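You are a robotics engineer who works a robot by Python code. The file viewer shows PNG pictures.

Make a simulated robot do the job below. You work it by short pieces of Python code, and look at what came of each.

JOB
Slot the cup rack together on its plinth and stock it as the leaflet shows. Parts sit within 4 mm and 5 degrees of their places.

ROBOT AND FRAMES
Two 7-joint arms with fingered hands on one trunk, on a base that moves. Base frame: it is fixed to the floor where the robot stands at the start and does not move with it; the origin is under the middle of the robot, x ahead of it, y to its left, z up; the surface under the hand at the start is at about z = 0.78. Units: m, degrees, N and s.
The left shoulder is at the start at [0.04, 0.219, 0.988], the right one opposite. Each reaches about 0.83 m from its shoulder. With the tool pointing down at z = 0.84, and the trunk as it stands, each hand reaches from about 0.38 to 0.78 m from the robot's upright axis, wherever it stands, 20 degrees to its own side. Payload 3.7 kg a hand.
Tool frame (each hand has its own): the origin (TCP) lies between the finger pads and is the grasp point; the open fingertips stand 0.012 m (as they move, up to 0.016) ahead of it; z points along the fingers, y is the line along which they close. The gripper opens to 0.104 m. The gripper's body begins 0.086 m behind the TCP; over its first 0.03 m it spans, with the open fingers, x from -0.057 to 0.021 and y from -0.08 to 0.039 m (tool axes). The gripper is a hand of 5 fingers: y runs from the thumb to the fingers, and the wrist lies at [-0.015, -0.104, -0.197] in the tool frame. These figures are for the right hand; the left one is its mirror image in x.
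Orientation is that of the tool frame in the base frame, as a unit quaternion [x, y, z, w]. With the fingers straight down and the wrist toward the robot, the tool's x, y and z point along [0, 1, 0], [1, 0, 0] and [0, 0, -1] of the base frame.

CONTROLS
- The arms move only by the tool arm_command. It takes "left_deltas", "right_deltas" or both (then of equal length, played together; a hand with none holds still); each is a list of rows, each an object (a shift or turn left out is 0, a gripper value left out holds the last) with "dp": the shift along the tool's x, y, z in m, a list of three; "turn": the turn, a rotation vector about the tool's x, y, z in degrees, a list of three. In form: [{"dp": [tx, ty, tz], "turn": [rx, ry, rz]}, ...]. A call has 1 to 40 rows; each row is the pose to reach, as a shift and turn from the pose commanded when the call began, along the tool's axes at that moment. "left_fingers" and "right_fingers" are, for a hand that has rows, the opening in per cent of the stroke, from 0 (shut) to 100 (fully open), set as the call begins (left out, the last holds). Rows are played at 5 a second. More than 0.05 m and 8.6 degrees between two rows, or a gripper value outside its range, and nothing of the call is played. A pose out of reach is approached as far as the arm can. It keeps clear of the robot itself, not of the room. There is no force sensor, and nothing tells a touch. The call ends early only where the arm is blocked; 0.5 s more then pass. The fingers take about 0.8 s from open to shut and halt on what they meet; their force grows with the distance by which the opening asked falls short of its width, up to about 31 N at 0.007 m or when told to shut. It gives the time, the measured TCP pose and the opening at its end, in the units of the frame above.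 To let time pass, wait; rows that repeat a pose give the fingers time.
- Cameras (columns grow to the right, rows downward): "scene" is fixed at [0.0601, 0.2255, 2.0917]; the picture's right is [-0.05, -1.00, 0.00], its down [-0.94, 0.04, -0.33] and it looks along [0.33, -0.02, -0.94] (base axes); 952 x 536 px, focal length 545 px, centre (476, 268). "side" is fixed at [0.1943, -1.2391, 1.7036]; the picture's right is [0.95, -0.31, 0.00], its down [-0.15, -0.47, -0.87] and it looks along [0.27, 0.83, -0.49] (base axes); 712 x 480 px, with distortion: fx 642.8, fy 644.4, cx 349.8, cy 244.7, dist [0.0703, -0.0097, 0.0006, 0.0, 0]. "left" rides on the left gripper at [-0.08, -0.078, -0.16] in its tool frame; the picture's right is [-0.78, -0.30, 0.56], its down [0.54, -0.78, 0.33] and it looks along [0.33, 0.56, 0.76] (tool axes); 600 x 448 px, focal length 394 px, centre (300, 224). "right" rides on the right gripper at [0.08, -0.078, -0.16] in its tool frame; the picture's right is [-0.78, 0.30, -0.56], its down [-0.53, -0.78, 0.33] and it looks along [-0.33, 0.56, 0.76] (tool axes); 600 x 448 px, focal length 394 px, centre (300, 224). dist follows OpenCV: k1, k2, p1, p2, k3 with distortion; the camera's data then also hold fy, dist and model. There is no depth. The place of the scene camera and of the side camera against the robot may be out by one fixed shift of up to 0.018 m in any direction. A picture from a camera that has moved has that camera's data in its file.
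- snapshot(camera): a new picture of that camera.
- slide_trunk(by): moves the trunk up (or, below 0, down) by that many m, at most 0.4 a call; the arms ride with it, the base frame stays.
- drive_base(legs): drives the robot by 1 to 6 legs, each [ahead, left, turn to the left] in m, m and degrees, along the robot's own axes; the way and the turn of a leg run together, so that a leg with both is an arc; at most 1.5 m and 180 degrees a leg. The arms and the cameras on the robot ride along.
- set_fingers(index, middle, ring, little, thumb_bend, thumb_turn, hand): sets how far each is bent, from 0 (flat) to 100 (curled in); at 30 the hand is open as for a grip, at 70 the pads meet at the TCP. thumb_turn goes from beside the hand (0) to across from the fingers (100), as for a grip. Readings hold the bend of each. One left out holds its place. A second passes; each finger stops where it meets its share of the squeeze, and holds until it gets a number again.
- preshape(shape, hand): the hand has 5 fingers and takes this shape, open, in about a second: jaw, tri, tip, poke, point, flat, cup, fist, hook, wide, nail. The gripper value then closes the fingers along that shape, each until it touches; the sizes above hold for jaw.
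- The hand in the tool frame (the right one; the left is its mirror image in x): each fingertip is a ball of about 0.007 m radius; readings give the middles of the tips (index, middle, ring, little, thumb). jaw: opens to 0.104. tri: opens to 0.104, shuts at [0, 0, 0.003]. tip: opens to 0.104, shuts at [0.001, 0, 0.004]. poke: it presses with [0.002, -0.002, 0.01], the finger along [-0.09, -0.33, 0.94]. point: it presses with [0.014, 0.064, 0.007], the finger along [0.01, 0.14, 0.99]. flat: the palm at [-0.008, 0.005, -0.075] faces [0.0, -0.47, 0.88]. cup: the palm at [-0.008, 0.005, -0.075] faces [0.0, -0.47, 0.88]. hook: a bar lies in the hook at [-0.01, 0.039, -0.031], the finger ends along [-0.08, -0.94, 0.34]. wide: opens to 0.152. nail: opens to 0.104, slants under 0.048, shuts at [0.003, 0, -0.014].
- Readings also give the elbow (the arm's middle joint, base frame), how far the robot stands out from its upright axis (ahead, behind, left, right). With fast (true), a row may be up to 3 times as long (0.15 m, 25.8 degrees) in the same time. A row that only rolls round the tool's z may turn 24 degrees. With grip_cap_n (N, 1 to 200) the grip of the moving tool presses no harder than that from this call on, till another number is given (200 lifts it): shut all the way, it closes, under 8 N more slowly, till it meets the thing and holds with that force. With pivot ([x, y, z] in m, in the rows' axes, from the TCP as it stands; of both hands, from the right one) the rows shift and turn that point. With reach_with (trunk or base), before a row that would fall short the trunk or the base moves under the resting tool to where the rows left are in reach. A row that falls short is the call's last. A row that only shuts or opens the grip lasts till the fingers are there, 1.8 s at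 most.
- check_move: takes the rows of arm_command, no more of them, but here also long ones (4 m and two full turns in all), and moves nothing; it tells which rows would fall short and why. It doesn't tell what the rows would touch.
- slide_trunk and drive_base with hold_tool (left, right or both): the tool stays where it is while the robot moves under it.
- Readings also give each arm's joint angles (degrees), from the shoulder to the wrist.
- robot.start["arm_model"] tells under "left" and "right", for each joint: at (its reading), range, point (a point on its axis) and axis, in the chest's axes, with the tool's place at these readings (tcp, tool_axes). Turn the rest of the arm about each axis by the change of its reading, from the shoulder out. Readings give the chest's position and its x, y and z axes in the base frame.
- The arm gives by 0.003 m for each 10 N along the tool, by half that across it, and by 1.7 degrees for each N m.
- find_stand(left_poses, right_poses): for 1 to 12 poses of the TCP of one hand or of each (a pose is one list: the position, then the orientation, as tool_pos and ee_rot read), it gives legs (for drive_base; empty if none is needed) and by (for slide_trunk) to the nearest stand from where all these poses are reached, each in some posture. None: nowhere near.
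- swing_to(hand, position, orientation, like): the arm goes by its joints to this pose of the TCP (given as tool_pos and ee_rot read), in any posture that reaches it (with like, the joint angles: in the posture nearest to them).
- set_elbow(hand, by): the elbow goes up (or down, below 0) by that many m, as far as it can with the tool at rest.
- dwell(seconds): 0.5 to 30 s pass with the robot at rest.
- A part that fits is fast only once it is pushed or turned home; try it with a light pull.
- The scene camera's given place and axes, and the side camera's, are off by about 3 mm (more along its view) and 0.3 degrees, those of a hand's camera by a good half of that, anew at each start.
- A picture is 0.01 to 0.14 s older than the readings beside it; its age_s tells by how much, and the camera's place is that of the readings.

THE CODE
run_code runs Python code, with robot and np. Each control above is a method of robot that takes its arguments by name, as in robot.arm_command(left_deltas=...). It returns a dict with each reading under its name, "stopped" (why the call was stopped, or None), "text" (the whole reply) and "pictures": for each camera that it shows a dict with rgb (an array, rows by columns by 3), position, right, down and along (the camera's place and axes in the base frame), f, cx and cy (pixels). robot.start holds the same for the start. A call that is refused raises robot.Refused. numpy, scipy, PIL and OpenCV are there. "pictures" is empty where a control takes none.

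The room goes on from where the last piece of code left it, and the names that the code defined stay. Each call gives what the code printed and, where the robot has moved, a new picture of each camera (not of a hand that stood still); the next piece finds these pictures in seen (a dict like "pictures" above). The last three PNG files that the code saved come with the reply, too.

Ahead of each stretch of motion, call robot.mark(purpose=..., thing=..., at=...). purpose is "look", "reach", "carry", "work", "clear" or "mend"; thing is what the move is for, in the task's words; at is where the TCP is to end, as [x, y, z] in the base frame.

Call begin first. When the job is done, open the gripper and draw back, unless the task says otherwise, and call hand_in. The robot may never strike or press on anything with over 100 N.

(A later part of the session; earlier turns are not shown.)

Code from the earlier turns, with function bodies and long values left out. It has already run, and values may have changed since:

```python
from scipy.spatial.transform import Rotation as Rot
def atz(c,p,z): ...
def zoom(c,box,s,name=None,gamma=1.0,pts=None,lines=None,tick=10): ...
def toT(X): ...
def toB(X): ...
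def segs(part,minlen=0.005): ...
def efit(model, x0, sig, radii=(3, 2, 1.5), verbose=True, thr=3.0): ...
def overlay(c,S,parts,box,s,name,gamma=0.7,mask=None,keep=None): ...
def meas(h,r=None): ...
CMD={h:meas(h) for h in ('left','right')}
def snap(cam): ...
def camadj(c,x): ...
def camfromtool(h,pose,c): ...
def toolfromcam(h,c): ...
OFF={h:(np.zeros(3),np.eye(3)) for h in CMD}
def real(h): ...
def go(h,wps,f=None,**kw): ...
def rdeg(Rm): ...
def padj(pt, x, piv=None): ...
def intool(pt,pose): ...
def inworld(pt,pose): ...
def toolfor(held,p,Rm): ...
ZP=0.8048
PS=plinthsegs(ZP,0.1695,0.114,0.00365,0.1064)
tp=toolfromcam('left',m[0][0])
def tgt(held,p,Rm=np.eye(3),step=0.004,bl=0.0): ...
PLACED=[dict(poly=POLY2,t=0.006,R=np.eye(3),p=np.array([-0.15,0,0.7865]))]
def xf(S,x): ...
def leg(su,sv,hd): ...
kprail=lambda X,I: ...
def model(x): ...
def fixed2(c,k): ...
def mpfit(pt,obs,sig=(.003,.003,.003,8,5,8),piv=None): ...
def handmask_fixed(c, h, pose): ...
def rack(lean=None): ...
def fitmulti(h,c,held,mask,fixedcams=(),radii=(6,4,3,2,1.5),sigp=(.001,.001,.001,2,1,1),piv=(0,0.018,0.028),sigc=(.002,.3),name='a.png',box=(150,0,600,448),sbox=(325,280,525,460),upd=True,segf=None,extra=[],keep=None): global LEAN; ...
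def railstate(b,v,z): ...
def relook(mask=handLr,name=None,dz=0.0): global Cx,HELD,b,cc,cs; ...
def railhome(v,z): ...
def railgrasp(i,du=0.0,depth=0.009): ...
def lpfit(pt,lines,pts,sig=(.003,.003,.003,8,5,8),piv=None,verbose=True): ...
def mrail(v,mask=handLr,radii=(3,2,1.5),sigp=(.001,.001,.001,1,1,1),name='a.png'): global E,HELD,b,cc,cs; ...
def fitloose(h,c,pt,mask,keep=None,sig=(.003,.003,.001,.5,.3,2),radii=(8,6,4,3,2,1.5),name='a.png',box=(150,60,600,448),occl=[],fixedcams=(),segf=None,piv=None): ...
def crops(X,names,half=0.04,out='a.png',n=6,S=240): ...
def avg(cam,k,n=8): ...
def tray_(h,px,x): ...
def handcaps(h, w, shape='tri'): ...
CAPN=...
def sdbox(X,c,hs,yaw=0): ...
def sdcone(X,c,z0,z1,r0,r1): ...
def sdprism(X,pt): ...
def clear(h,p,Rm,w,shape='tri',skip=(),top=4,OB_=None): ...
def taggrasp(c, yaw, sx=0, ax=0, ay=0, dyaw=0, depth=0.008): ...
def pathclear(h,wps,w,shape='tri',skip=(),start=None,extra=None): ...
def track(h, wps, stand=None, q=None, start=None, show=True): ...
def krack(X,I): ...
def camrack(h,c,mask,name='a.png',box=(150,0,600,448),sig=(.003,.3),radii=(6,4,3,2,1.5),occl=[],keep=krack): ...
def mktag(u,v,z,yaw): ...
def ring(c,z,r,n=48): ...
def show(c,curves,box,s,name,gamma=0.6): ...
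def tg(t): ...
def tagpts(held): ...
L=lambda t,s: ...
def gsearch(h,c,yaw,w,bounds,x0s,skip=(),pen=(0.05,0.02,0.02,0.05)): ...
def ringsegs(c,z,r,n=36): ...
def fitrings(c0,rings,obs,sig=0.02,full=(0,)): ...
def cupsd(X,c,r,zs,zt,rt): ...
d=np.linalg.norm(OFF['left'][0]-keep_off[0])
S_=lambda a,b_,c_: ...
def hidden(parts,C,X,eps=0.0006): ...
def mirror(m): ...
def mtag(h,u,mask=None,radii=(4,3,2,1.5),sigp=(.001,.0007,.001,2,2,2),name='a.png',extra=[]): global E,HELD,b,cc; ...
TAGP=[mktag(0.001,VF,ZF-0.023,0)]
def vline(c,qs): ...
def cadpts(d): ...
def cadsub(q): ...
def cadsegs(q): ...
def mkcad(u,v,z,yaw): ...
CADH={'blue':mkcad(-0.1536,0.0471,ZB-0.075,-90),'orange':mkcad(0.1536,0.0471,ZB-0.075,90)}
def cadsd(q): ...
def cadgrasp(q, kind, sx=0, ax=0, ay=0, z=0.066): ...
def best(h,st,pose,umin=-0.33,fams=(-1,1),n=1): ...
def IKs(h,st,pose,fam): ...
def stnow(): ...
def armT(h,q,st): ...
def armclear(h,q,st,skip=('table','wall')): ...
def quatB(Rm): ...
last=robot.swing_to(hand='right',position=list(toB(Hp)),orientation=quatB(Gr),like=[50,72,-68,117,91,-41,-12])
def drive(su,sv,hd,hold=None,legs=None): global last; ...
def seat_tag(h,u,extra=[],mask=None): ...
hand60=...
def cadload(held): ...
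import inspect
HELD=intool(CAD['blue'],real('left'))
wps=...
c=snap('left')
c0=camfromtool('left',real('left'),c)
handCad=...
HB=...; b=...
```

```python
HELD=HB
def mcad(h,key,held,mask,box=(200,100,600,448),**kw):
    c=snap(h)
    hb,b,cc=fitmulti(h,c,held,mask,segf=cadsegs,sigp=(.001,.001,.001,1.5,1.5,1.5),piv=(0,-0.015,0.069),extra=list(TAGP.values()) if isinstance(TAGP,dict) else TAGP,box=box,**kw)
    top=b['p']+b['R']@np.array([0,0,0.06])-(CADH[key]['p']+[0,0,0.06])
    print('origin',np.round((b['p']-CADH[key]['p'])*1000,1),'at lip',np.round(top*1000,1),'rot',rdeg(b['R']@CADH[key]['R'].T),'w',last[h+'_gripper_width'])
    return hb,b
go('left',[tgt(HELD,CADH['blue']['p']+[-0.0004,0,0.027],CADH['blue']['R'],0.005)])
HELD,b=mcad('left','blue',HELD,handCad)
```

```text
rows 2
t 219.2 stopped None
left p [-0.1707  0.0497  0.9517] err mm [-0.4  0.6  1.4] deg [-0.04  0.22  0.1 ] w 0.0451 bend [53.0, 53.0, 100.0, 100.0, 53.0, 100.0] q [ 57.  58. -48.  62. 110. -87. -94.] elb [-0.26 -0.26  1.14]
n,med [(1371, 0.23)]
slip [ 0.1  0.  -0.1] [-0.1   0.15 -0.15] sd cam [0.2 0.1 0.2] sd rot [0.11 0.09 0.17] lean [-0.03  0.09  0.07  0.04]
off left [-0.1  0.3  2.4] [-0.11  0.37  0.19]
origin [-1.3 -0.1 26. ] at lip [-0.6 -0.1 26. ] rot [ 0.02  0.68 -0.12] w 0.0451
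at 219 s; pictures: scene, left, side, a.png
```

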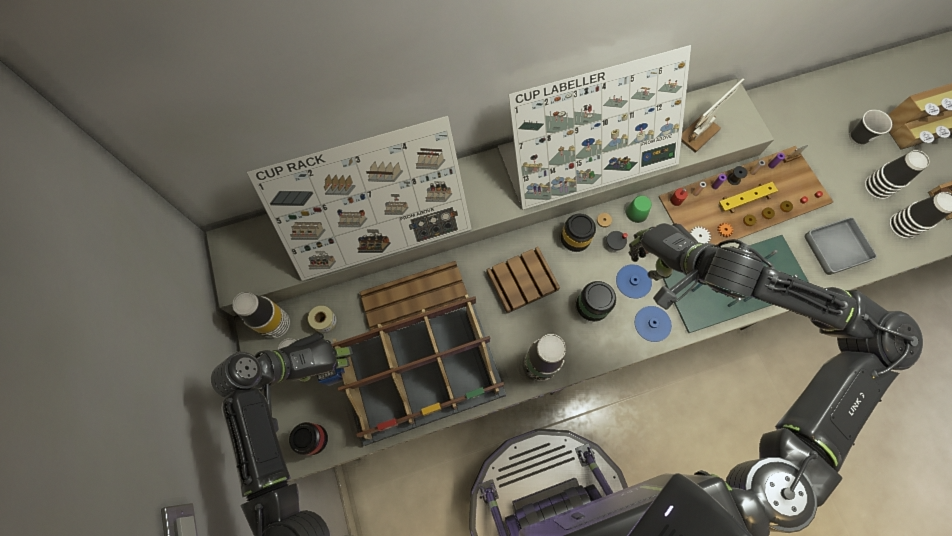

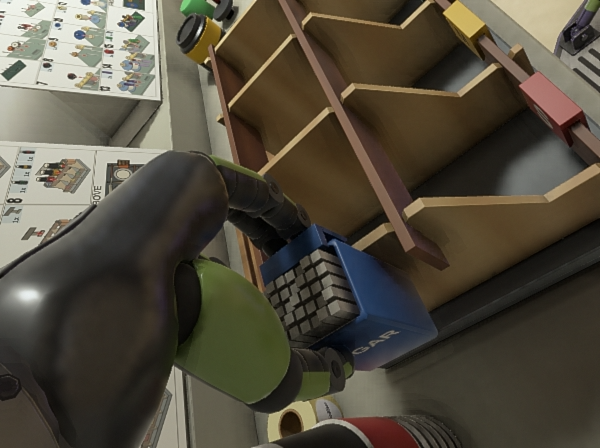

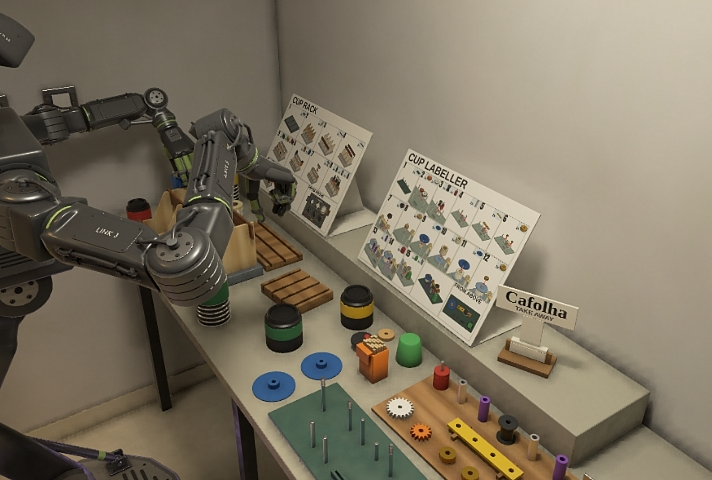

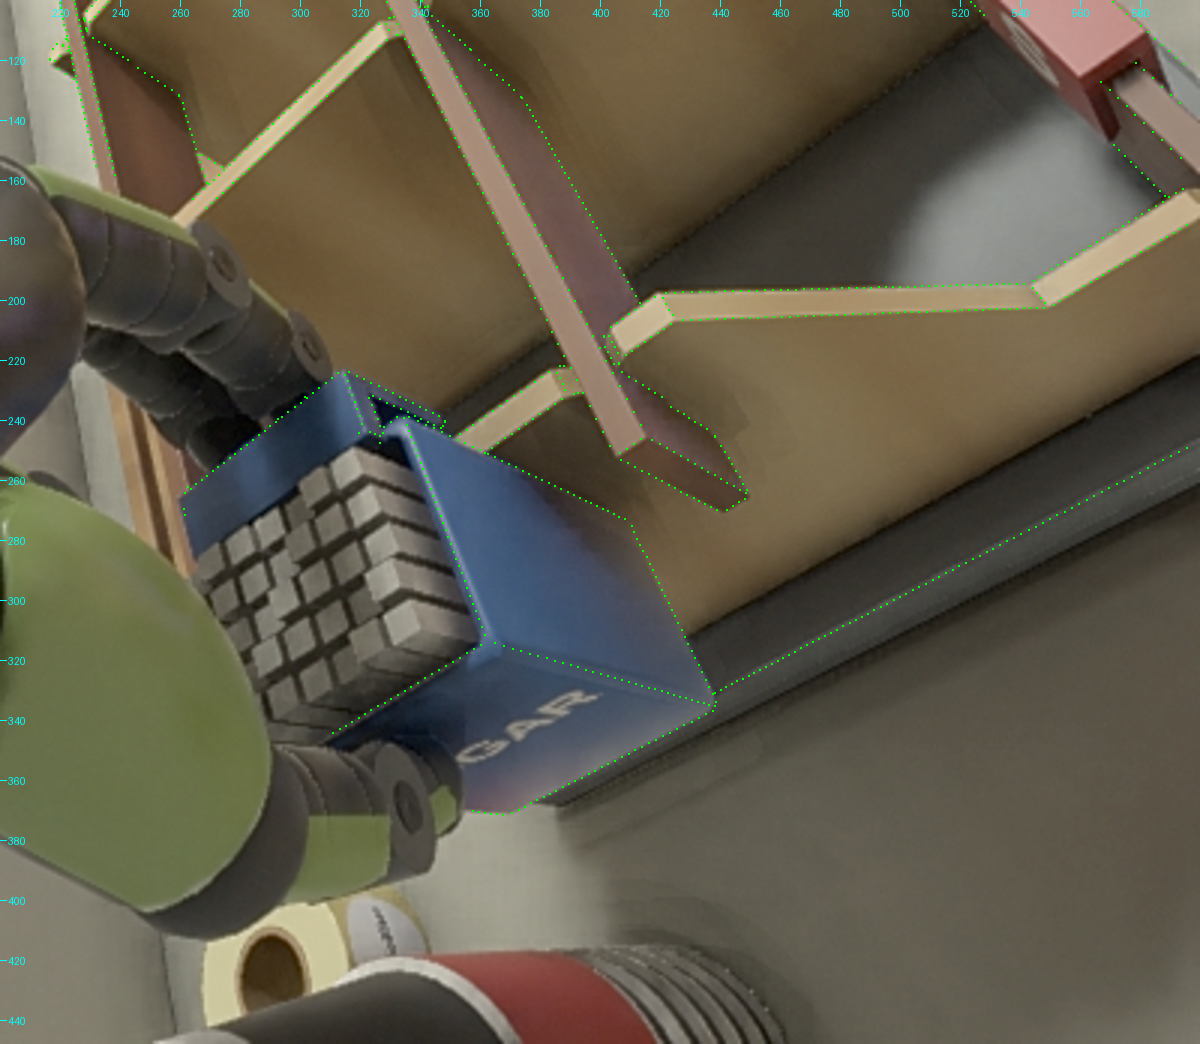

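```python
wps=[tgt(HELD,CADH['blue']['p']+[0.0001,0,0.020],CADH['blue']['R'],0.004),tgt(HELD,CADH['blue']['p']+[0.0001,0,0.0003],CADH['blue']['R'],0.005)]
pathclear('left',wps,0.048,skip=('blue',))
print(clear('left',wps[-1][0],wps[-1][1],0.066,skip=('blue',)))
go('left',wps)
HELD2,b=mcad('left','blue',HELD,handCad)
```

```text
6 rows [(0.9, 'rack', 'm3', 4), (39.2, 'redcup', 't2', 5), (82.5, 'wall', 'wrist', 1), (109.9, 'redlid', 't3', 5), (133.7, 'table', 't3', 5), (137.8, 'tags', 'i3', 5)]
[(9.9, 'rack', 'm3'), (36.0, 'redcup', 't2'), (82.7, 'wall', 'wrist'), (105.2, 'redlid', 't3')]
rows 6
t 220.8 stopped None
left p [-0.1702  0.0495  0.9324] err mm [-0.5  0.2  7.9] deg [ 0.52 -0.22  0.05] w 0.0455 bend [54.0, 55.0, 100.0, 100.0, 52.0, 100.0] q [ 55.  57. -48.  60. 110. -86. -97.] elb [-0.25 -0.26  1.13]
n,med [(982, 0.41)]
slip [0.1 0.8 0. ] [ 2.22 -2.74  0.78] sd cam [0.1 0.1 0.2] sd rot [0.18 0.26 0.24] lean [ 0.06  1.1  -0.96  0.47]
off left [0.9 2.1 6.3] [-0.41  0.57  0.26]
origin [4.2 5.1 5.1] at lip [1.5 3.1 5. ] rot [ 1.93 -2.54  0.85] w 0.0455
at 221 s; pictures: scene, left, side, a.png
```

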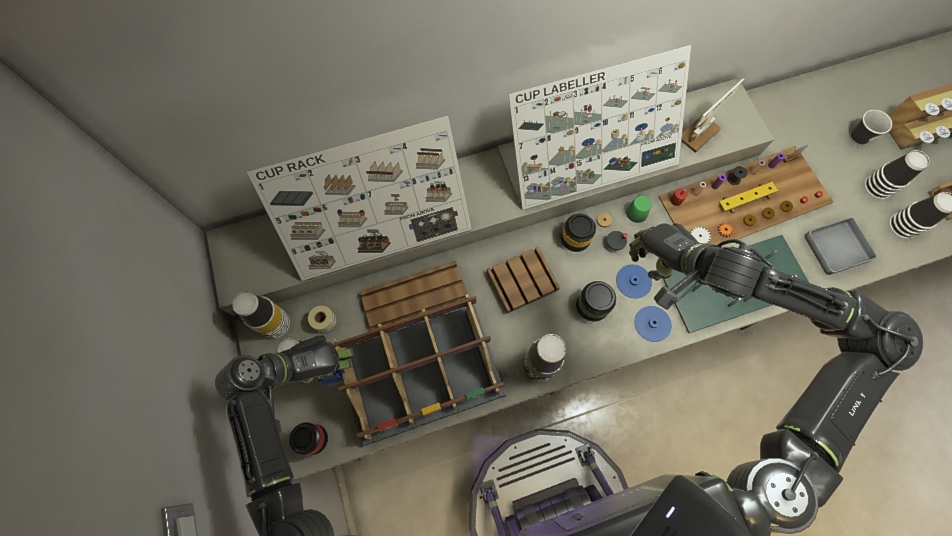

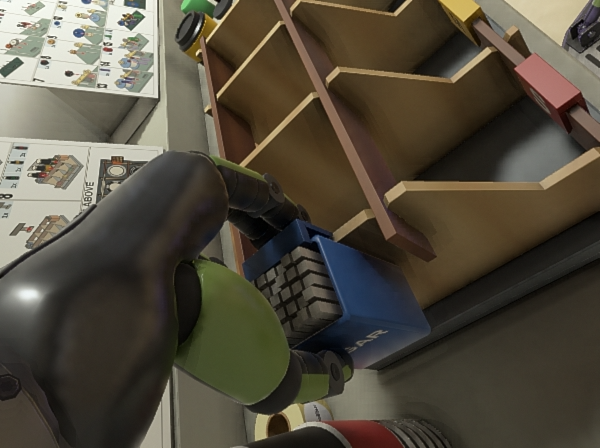

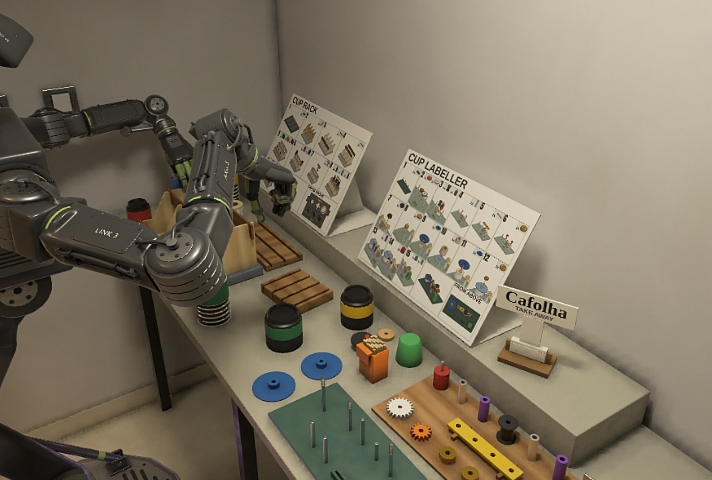

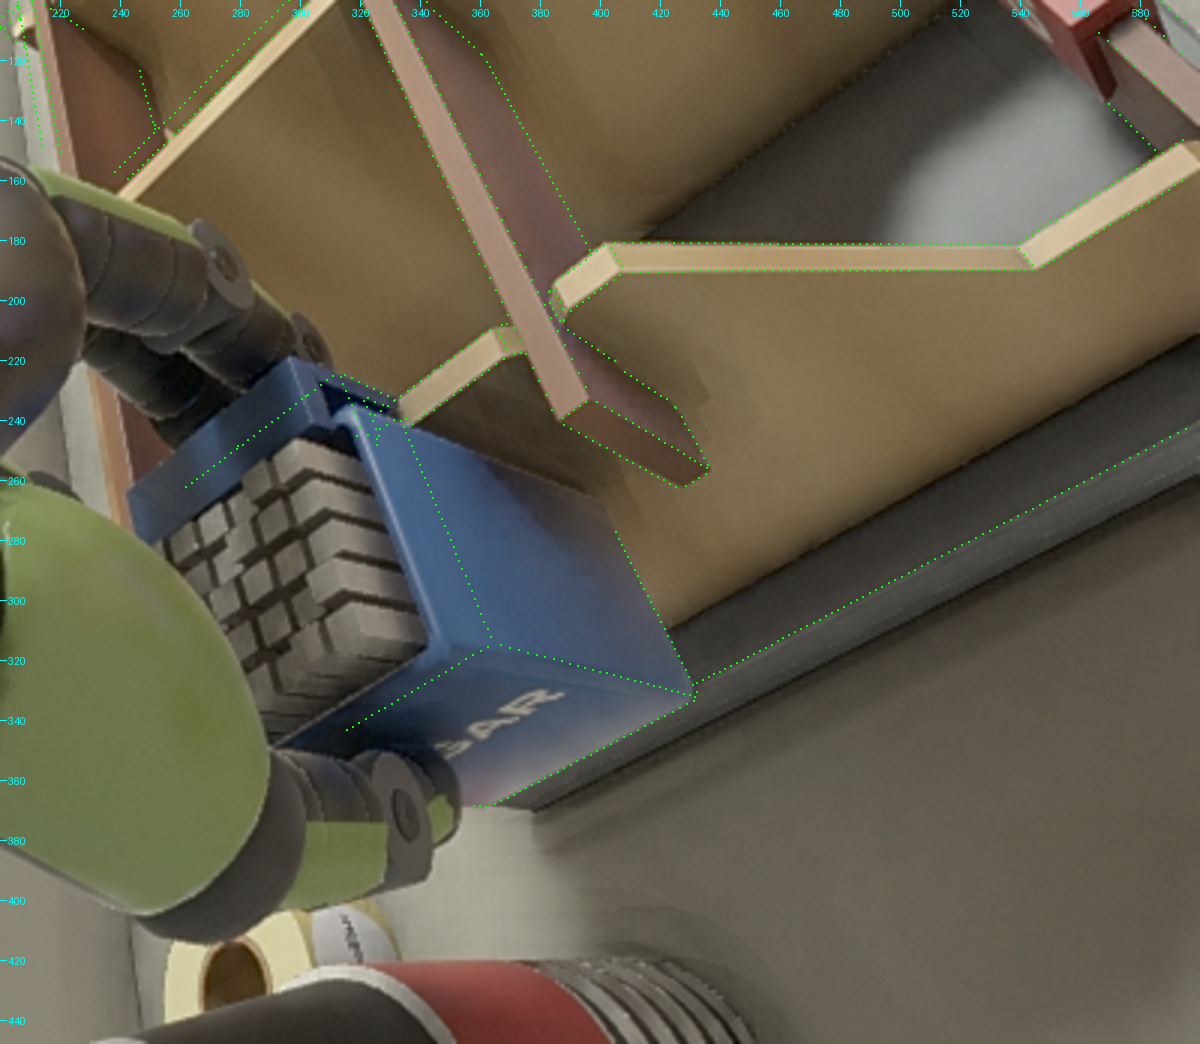

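```python
c=snap('left'); CJ=c
OFFsave=OFF['left']
OFF['left']=(np.array([-0.0001,0.0003,0.0024])+np.array([-0.0001,-0.0004,0.0065]),OFF['left'][1])
LEAN=np.array([-0.03,0.09,0.07,0.04])
b0=inworld(HELD,real('left')); b0=dict(b0,p=b0['p']+[0,0,0.010])
H0=intool(b0,real('left'))
handCad2=[np.array([[0,448],[0,255],[165,146],[210,148],[275,172],[312,212],[311,222],[296,217],[242,262],[258,285],[292,345],[335,344],[358,362],[356,380],[346,396],[300,404],[262,415],[175,372],[140,448]],float)]
hb,b,cc=fitmulti('left',c,H0,handCad2,segf=cadsegs,sigp=(.003,.003,.003,3,3,3),sigc=(.003,.6),radii=(10,8,6,4,3,2,1.5),piv=(0,-0.015,0.069),extra=list(TAGP.values()) if isinstance(TAGP,dict) else TAGP,box=(200,100,600,448),upd=False)
print('origin',np.round((b['p']-CADH['blue']['p'])*1000,1),'rot',rdeg(b['R']@CADH['blue']['R'].T))
tp=toolfromcam('left',cc); print(tp[0],CMD['left'][0],meas('left',c['r'])[0])
zoom(c,(270,190,390,290),9,'b.png',0.5,tick=10)
```

```text
n,med [(1312, 0.28)]
slip [-2.1  0.2  2.6] [-1.68 -1.31 -0.04] sd cam [0.1 0.1 0.2] sd rot [0.1  0.09 0.18] lean [0.14 0.1  0.04 0.07]
origin [-0.9 -0.8 20.4] rot [-1.25 -1.77 -0.02]
Traceback (most recent call last):
  File "code169", line 10, in <module>
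    tp=toolfromcam('left',cc); print(tp[0],CMD['left'][0],meas('left',c['r'])[0])
                                                          ~~~~^^^^^^^^^^^^^^^
  File "code12", line 6, in meas
    return toT(r[h+'_tool_pos']), RT.T@Rot.from_quat(r[h+'_ee_rot']).as_matrix()
               ~^^^^^^^^^^^^^^^
KeyError: 'left_tool_pos'
at 221 s; pictures: a.png
```

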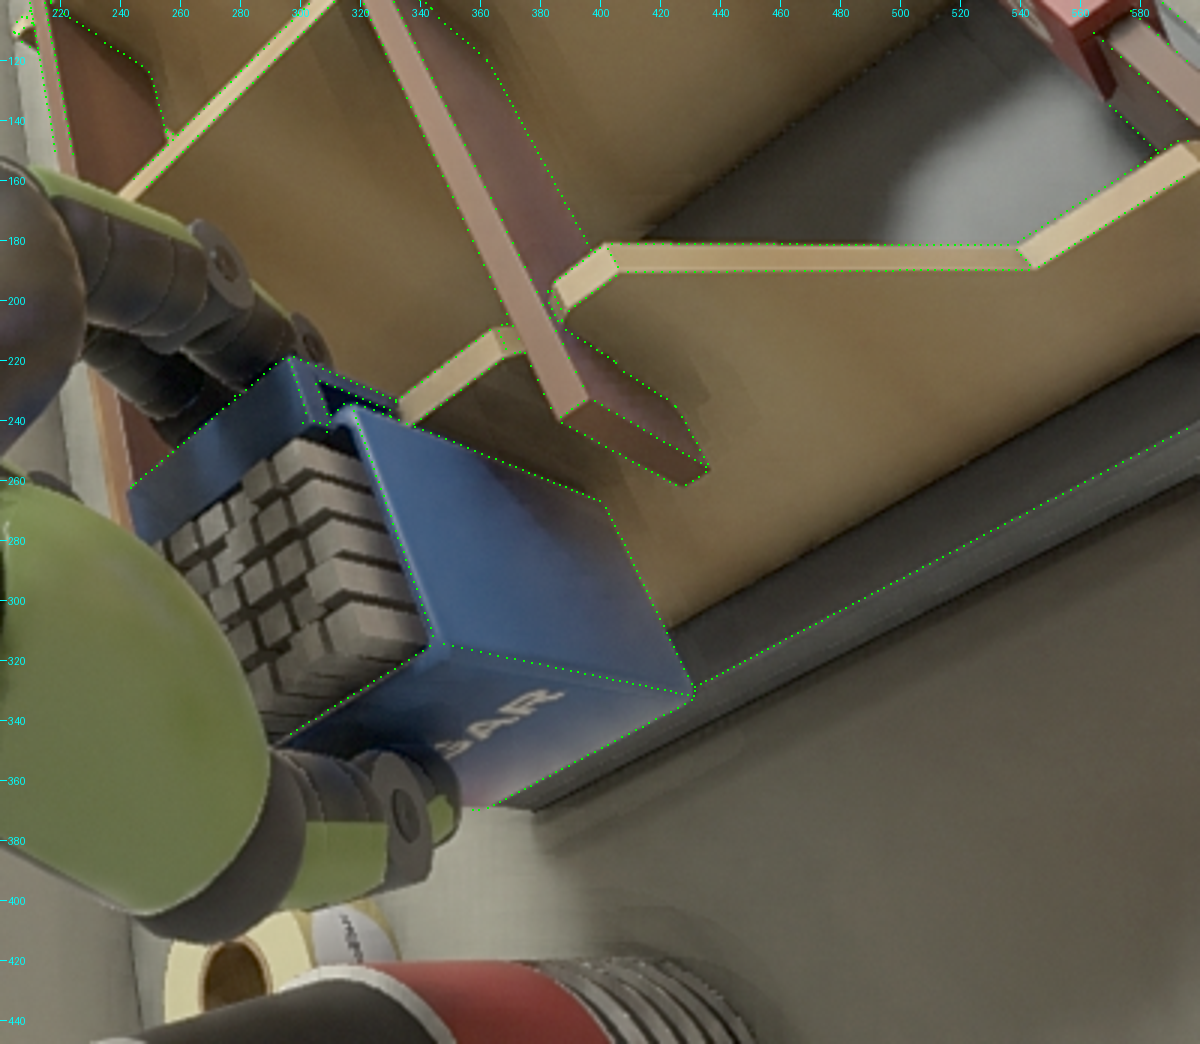

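```python
tp=toolfromcam('left',cc); print(tp[0],CMD['left'][0],meas('left')[0])
for z in (0.052,0.06,0.075):
    print(z,np.round(b['p']+b['R']@np.array([0,0,z]),4),np.round(b['p']+b['R']@np.array([0,0.0072,z]),4),np.round(b['p']+b['R']@np.array([0,0.0103,z]),4))
# average several pictures
cs=[snap('left') for i in range(8)]
ca=dict(cs[0]); ca['rgb']=np.mean([k['rgb'] for k in cs],0).astype(np.uint8)
zoom(ca,(285,205,365,265),14,'b.png',0.45,tick=5)
cca=dict(cc); cca['rgb']=ca['rgb']
show(cca,list(cadsegs(b))+list(segs(rack()[0])),(285,205,365,265),14,'a.png',0.45)
```

```text
[-0.1707  0.0502  0.9338] [-0.1697  0.0493  0.9245] [-0.1702  0.0495  0.9324]
0.052 [-0.1561  0.0474  0.9286] [-0.1489  0.0474  0.9288] [-0.1458  0.0474  0.9289]
0.06 [-0.1564  0.0476  0.9366] [-0.1492  0.0476  0.9368] [-0.1461  0.0476  0.9369]
0.075 [-0.1568  0.0479  0.9516] [-0.1496  0.0479  0.9518] [-0.1465  0.0479  0.9519]
at 221 s; pictures: b.png, a.png
```

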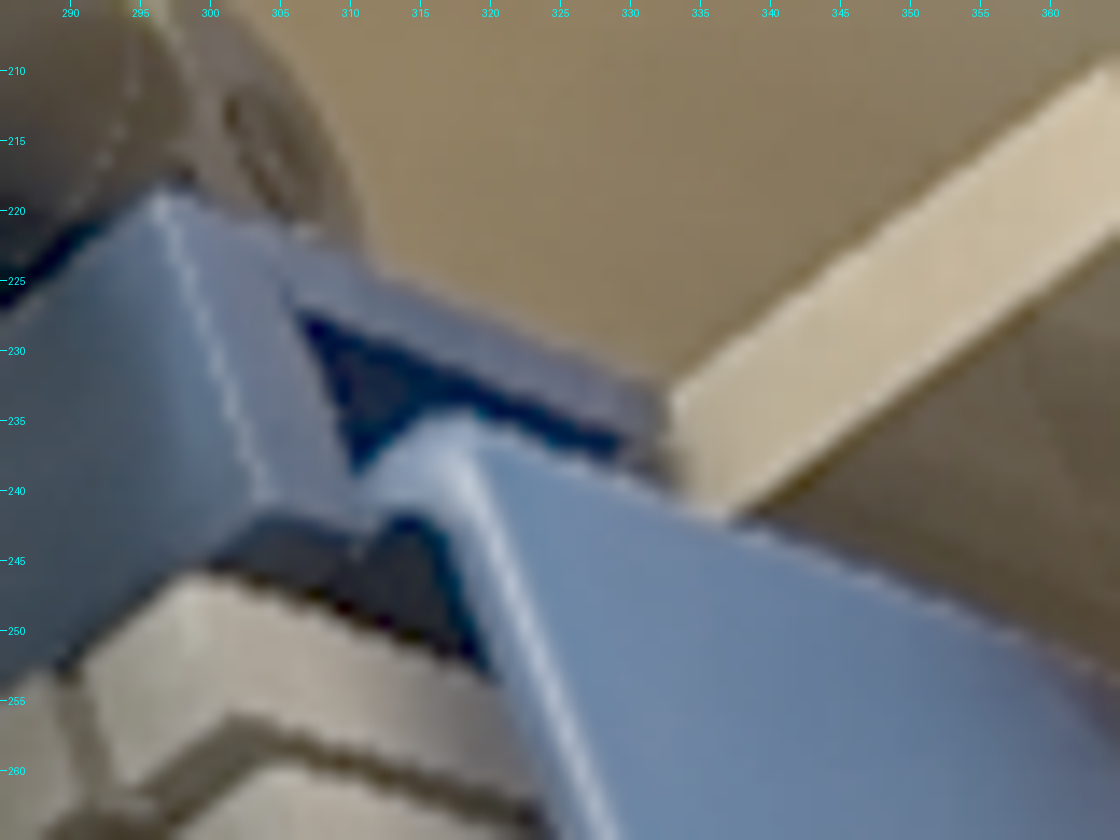

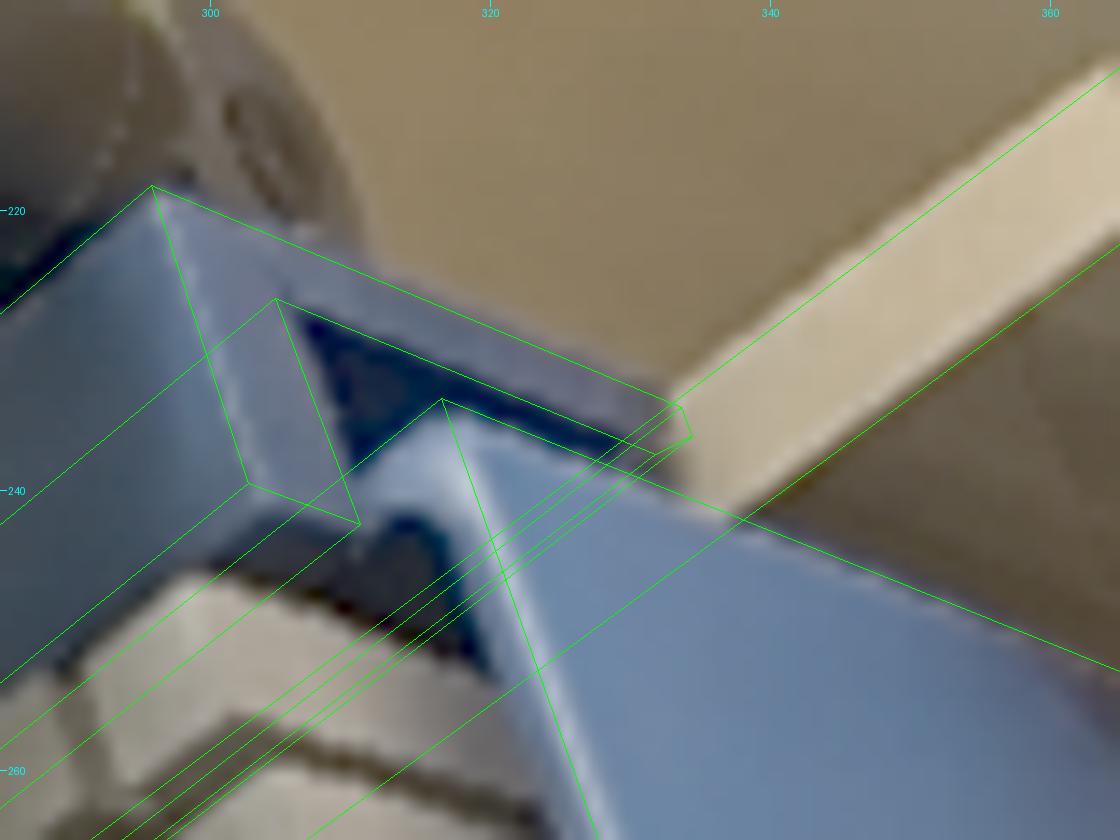

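```python
ft=np.array(last['left_fingertips']); print(ft)
for f in ft:
    pl=hb['R'].T@(f-hb['p']); pw=tp[0]+tp[1]@f
    print('caddy frame',np.round(pl*1000,1),' T',np.round(pw,4))
ft0=np.array([[-0.0081, 0.0293, 0.0045], [0.0086, 0.0293, 0.004], [-0.0002, -0.0328, 0.0029]])
for f in ft0: print('before',np.round(HELD['R'].T@(f-HELD['p'])*1000,1))
# lip corner if it rests on the divider top
for px in [(332.8,232.8),(332,237),(329.5,236.3)]:
    print(px,np.round(toT(atz(cc,px,0.9312)),4))
P,r,lab=handcaps('left',0.048,'tri'); X=P@tp[1].T+tp[0]
d=cadsd(X,b)-r if True else None
for k in set(lab): 
    i=np.where(lab==k)[0]; 
    if d[i].min()<0.006: print(CAPN[k],round(d[i].min()*1000,1))
```

```text
[[-0.0083  0.0267  0.0043]
 [ 0.0084  0.0275  0.0032]
 [ 0.0246 -0.0047 -0.0658]
 [ 0.0372 -0.007  -0.0712]
 [ 0.0014 -0.0348  0.0038]]
caddy frame [ 4.5 12.6 53.4]  T [-0.1436  0.043   0.9305]
caddy frame [-11.9  13.   57.2]  T [-0.1433  0.0594  0.9339]
caddy frame [-16.6 -22.4 126.3]  T [-0.1808  0.0656  1.0018]
caddy frame [-28.1 -25.2 133.5]  T [-0.1838  0.0774  1.0086]
caddy frame [ -4.1 -49.1  52.7]  T [-0.2052  0.0516  0.9277]
before [ 4.5 13.4 66.8]
before [-12.   12.9  69.4]
before [ -2.2 -48.9  65.2]
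(332.8, 232.8) [-0.1463  0.0267  0.9312]
(332, 237) [-0.1481  0.0279  0.9312]
(329.5, 236.3) [-0.1468  0.0291  0.9312]
Traceback (most recent call last):
  File "code171", line 11, in <module>
    d=cadsd(X,b)-r if True else None
      ~~~~~^^^^^
TypeError: cadsd() takes 1 positional argument but 2 were given
at 221 s; pictures: none, as the robot has not moved
```

```python
OFF['left']=(np.array([-0.0001,0.0003,0.0024]),Rot.from_rotvec(np.radians([-0.11,0.37,0.19])).as_matrix())
Xl=np.array([-0.1466,0.0268,0.9312]); Xn=np.array([-0.1432,0.0271,0.9332])
dR=CADH['blue']['R']@b['R'].T
pn=Xn+dR@(tp[0]-Xl); Rn=dR@tp[1]
print(pn,real('left')[0])
LIPT=tp[1].T@(Xl-tp[0])
robot.mark(purpose='mend',thing='blue sugar caddy',at=list(map(float,toB(pn))))
go('left',[(tp[0]+[0,0,0.0015],tp[1],0.005,0),(pn,Rn,0.003,0)])
c=snap('left')
hb2,b2,cc2=fitmulti('left',c,hb,handCad2,segf=cadsegs,sigp=(.002,.002,.002,2,2,2),sigc=(.002,.4),radii=(8,6,4,3,2,1.5),piv=(0,-0.015,0.069),extra=list(TAGP.values()) if isinstance(TAGP,dict) else TAGP,box=(200,100,600,448))
print('origin',np.round((b2['p']-CADH['blue']['p'])*1000,1),'rot',rdeg(b2['R']@CADH['blue']['R'].T))
LIPC=b['R'].T@(Xl-b['p']); print('lip in model',LIPC,'now',b2['p']+b2['R']@LIPC)
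print(last['left_fingertips'])
cs=[snap('left') for i in range(6)]
ca=dict(cs[0]); ca['rgb']=np.mean([k['rgb'] for k in cs],0).astype(np.uint8)
zoom(ca,(285,205,365,265),14,'b.png',0.45,tick=5)
```

```text
[-0.1672  0.0505  0.9371] [-0.1698  0.0496  0.9269]
rows 4
t 221.8 stopped None
left p [-0.1674  0.0506  0.9355] err mm [-0.2  0.5  0.8] deg [-0.01  0.08 -0.34] w 0.0444 bend [54.0, 54.0, 100.0, 100.0, 54.0, 100.0] q [ 54.  58. -48.  64. 109. -84. -96.] elb [-0.25 -0.26  1.13]
n,med [(1267, 0.26)]
slip [ 1.2 -0.7 -0.2] [-0.6   0.86  0.86] sd cam [0.2 0.2 0.2] sd rot [0.1  0.09 0.18] lean [0.72 0.65 0.69 0.68]
off left [-1.5  0.6 -0.2] [-0.44 -0.11 -0.15]
origin [ 0.1 -0.7 20.3] rot [-0.93  0.38  0.51]
lip in model [0.0207 0.0096 0.0539] now [-0.1434  0.0267  0.9306]
[[-0.0081, 0.0264, 0.0037], [0.0096, 0.0283, 0.003], [0.0246, -0.0047, -0.0658], [0.0372, -0.007, -0.0712], [-0.0016, -0.0331, 0.0032]]
at 222 s; pictures: scene, side, a.png, b.png
```

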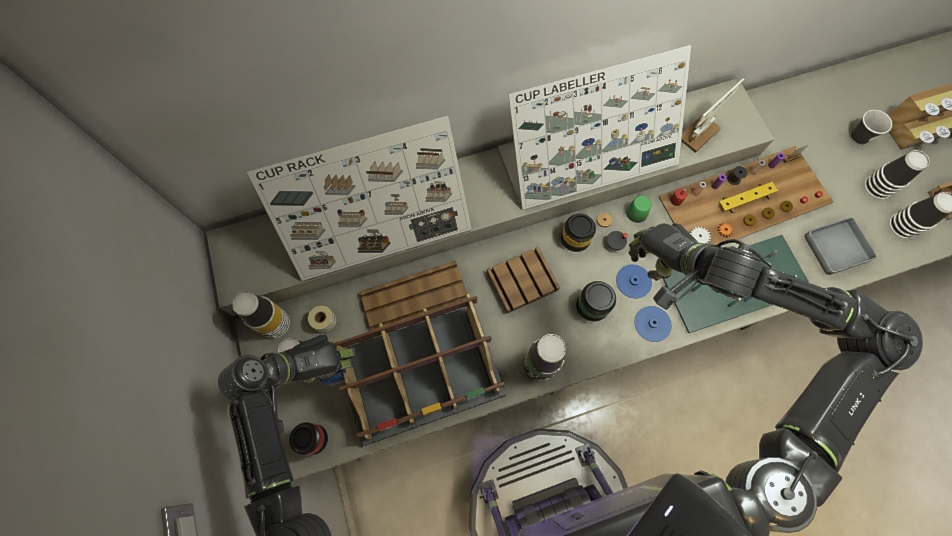

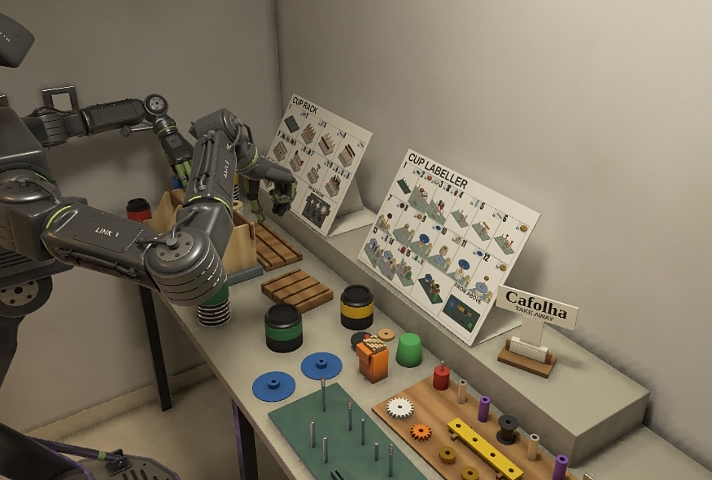

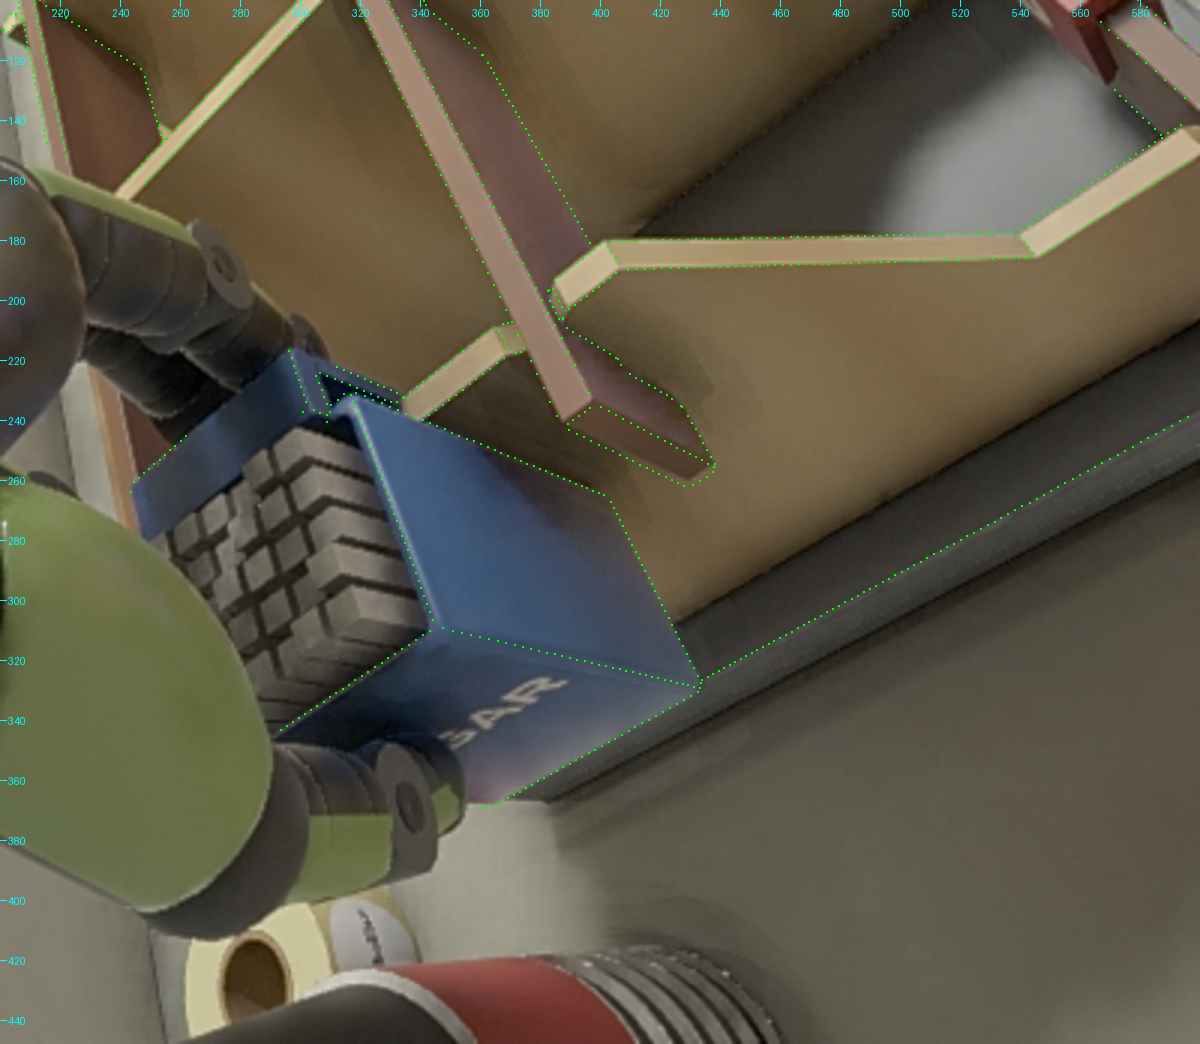

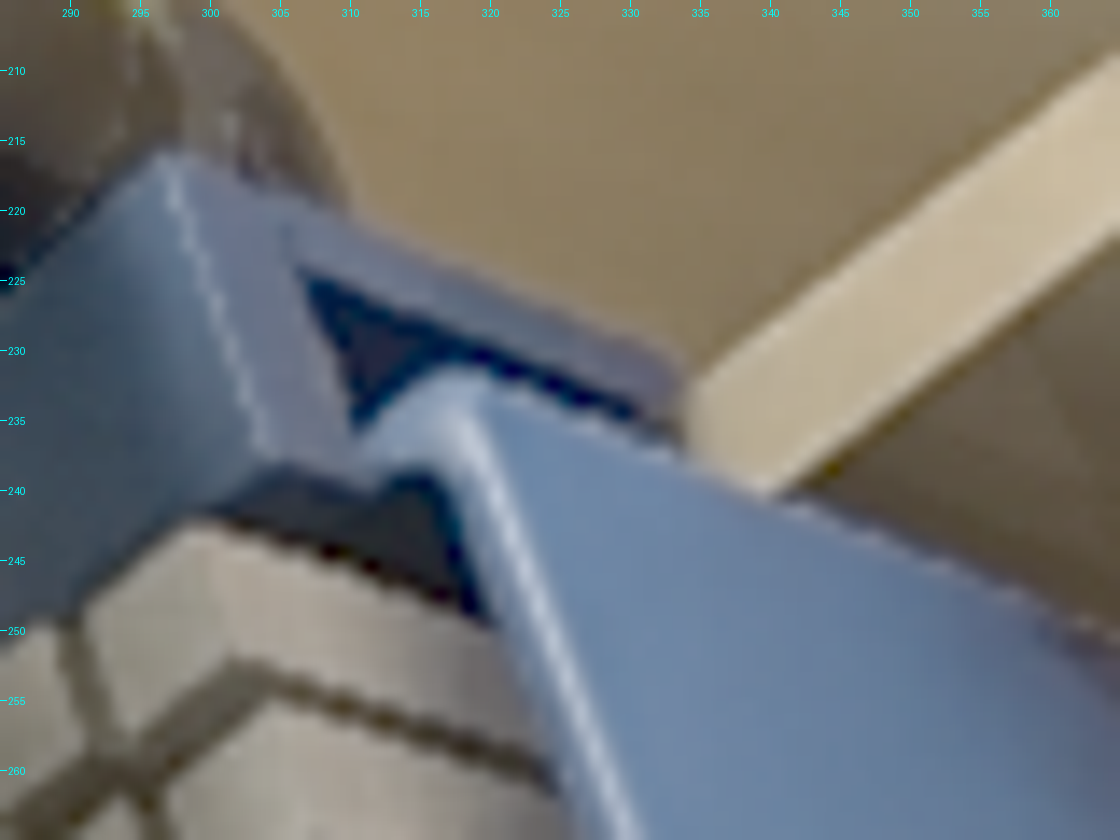

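```python
sc=avg('scene','sc',8)
L_=LEAN.copy(); LEAN=np.zeros(4)
S=[s for p in rack() for s in segs(p)]+list(PS[:4])
show(sc,S,(320,280,520,460),6,'a.png',0.7)
zoom(sc,(320,280,520,460),6,'b.png',0.7,tick=20)
LEAN=L_
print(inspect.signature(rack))
```

```text
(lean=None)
at 222 s; pictures: a.png, b.png
```

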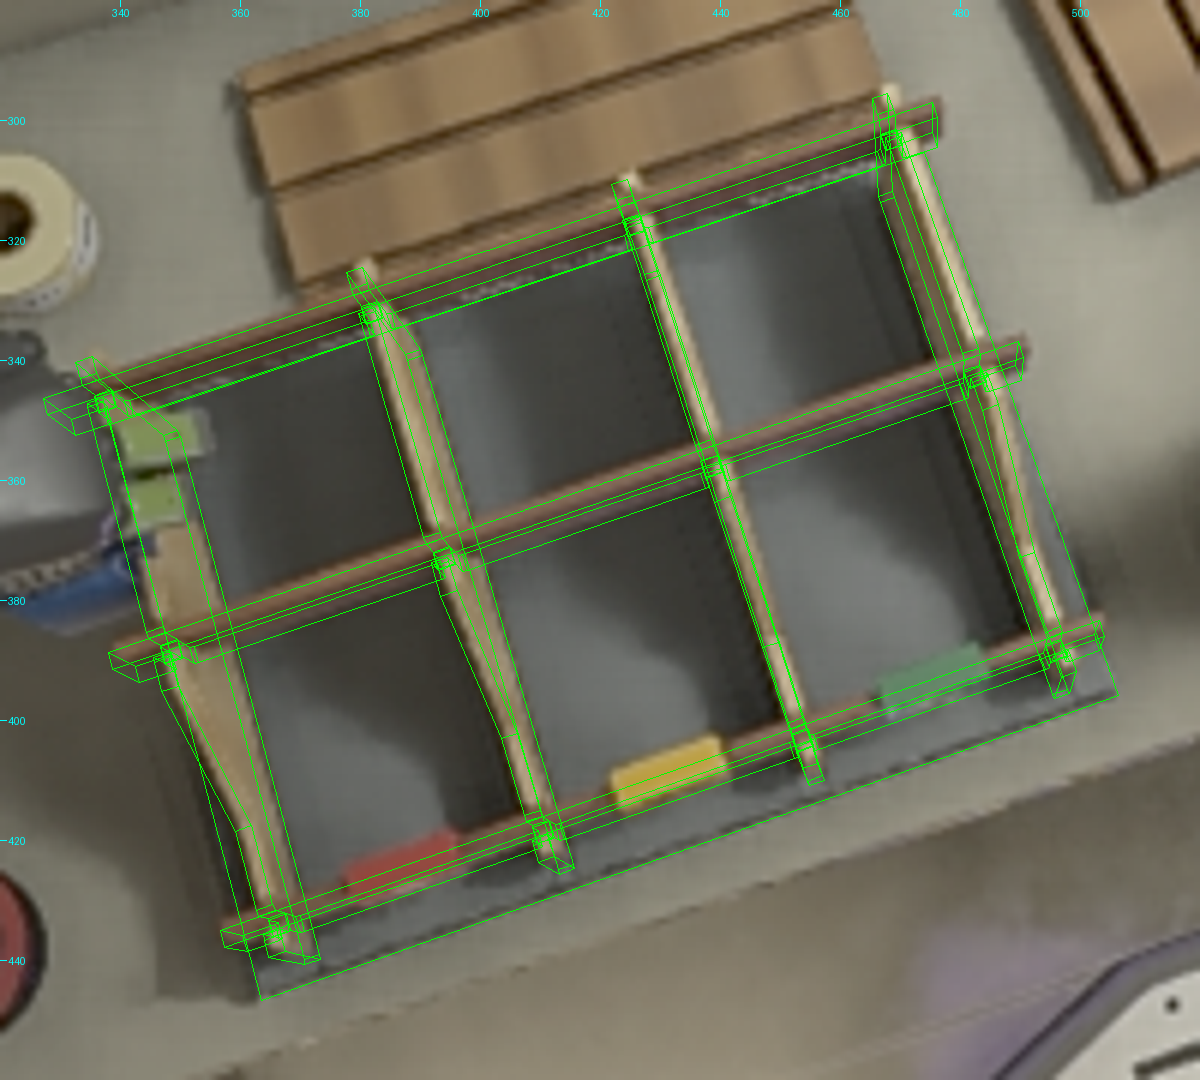

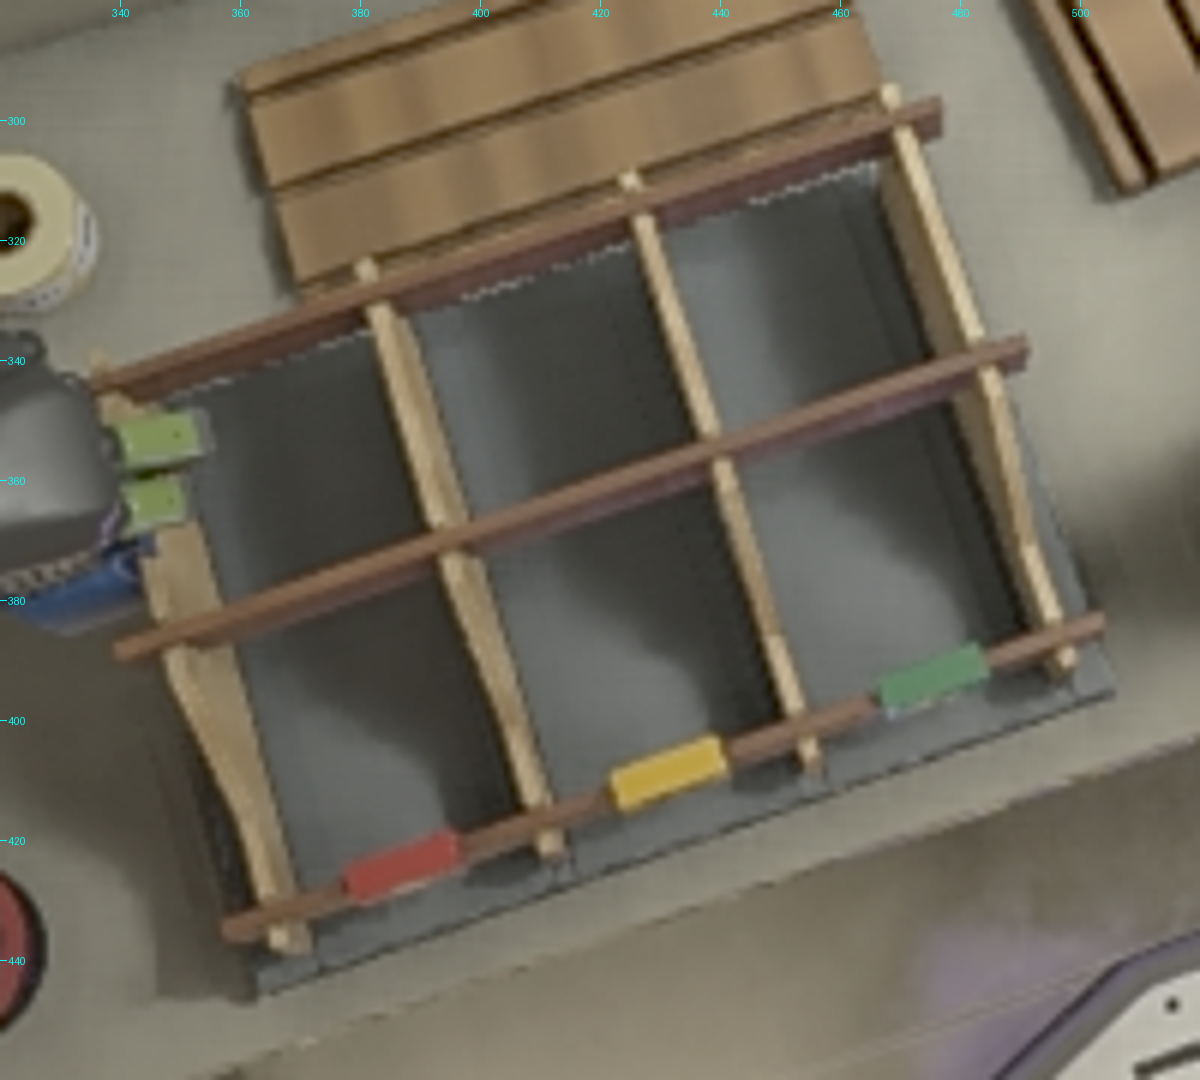

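```python
print(len(PLACED),[ (np.round(p['p'],4),p['t']) for p in PLACED])
r0=rack(np.zeros(4)); r1=rack(np.ones(4))
for a_,b_ in zip(r0,r1): print(np.round((b_['p']-a_['p'])*1000,2),rdeg(b_['R']@a_['R'].T))
print(type(TAGP))
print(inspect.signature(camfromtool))
```

```text
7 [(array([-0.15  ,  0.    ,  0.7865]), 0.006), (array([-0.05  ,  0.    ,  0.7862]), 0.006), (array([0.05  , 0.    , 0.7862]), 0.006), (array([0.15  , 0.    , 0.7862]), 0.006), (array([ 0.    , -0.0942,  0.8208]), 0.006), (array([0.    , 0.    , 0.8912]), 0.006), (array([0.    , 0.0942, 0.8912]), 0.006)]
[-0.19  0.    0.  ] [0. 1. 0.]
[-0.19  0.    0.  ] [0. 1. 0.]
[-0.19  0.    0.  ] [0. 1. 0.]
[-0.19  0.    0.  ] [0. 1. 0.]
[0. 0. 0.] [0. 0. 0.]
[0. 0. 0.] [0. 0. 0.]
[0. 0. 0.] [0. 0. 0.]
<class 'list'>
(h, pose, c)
at 222 s; pictures: none, as the robot has not moved
```

```python
def rack2(x):
    # x: 4 leans, 3 rail shifts (m)
    r=rack(x[:4]); r=[dict(p) for p in r]
    for i in range(3): r[4+i]['p']=r[4+i]['p']+np.array([x[4+i],0,0])
    return r
def fitsway(h,c,pose,held,mask,segf=cadsegs,piv=(0,-0.015,0.069),radii=(8,6,4,3,2,1.5),name=None,box=(200,100,600,448),x0=None,sigp=(.003,.003,.003,3,3,3),sigc=(.003,.6),keep=None):
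    c0=camfromtool(h,pose,c); b0=inworld(held,pose)
    def rk_(x):
        s=x[12]; return rack2(np.r_[s+x[13:17],np.radians(s)*np.array([0.04,0.114,0.114])+x[17:20]])
    def model(x):
        cc=camadj(c0,x); tp=toolfromcam(h,cc); b=inworld(intool(padj(b0,x[6:12],piv),pose),tp); rk=rk_(x)
        S=np.concatenate([segf(b)]+[segs(p) for p in rk]+[PS[:4]]); kp=lambda X,I:(X[:,2]>ZP-0.0003)&(True if keep is None else keep(X,I))
        return [(cc,S,(b['sub'](b) if 'sub' in b else [b])+rk+TAGP,mask,kp)]
    x,sdv=efit(model,np.zeros(20) if x0 is None else x0,[sigc[0]]*3+[sigc[1]]*3+list(sigp)+[1.5]+[.15]*4+[.0005]*3,radii=radii)
    m=model(x)[0]; tp=toolfromcam(h,m[0]); b=inworld(intool(padj(b0,x[6:12],piv),pose),tp)
    print('sway',np.round(x[12:17],2),np.round(x[17:20]*1000,1),'tool',np.round(tp[0],4),'slip',np.round(x[6:9]*1000,1),np.round(x[9:12],2))
    if name: overlay(*m[:3],box,3,name,keep=m[4],mask=m[3])
    return intool(b,tp),b,m[0],tp,rk_(x)
FJ=fitsway('left',CJ,tp,hb,handCad2)
FN=fitsway('left',ca,(pn,Rn),hb2,handCad2,name='a.png')
for F in (FJ,FN):
    b_=F[1]; print('origin',np.round((b_['p']-CADH['blue']['p'])*1000,1),'rot',rdeg(b_['R']@CADH['blue']['R'].T),'lip',np.round(b_['p']+b_['R']@LIPC,4))
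    S=segs(F[4][0]).reshape(-1,3); S=S[S[:,2]>0.93]; print('divider top u',S[:,0].min(),S[:,0].max(),S[:,2].max())
```

```text
n,med [(1311, 0.27)]
sway [ 0.04  0.02 -0.01 -0.02  0.04] [-0.1 -0.3  0.2] tool [-0.1708  0.0503  0.9337] slip [-0. -0.  0.] [-0. -0. -0.]
n,med [(1264, 0.27)]
sway [ 1.15  0.03  0.04  0.   -0.03] [-0.1 -0.3  0.2] tool [-0.1684  0.0504  0.9357] slip [ 0. -0.  0.] [ 0.    0.01 -0.02]
origin [-0.9 -0.8 20.3] rot [-1.27 -1.82 -0.03] lip [-0.1467  0.0268  0.9311]
divider top u -0.1528665173763102 -0.1468665203531232 0.9315029219014694
origin [ 0.1 -0.9 21.4] rot [-0.78  0.61  0.52] lip [-0.1431  0.0264  0.9316]
divider top u -0.15024941781027543 -0.14425068140298222 0.9315333458164643
at 222 s; pictures: a.png
```

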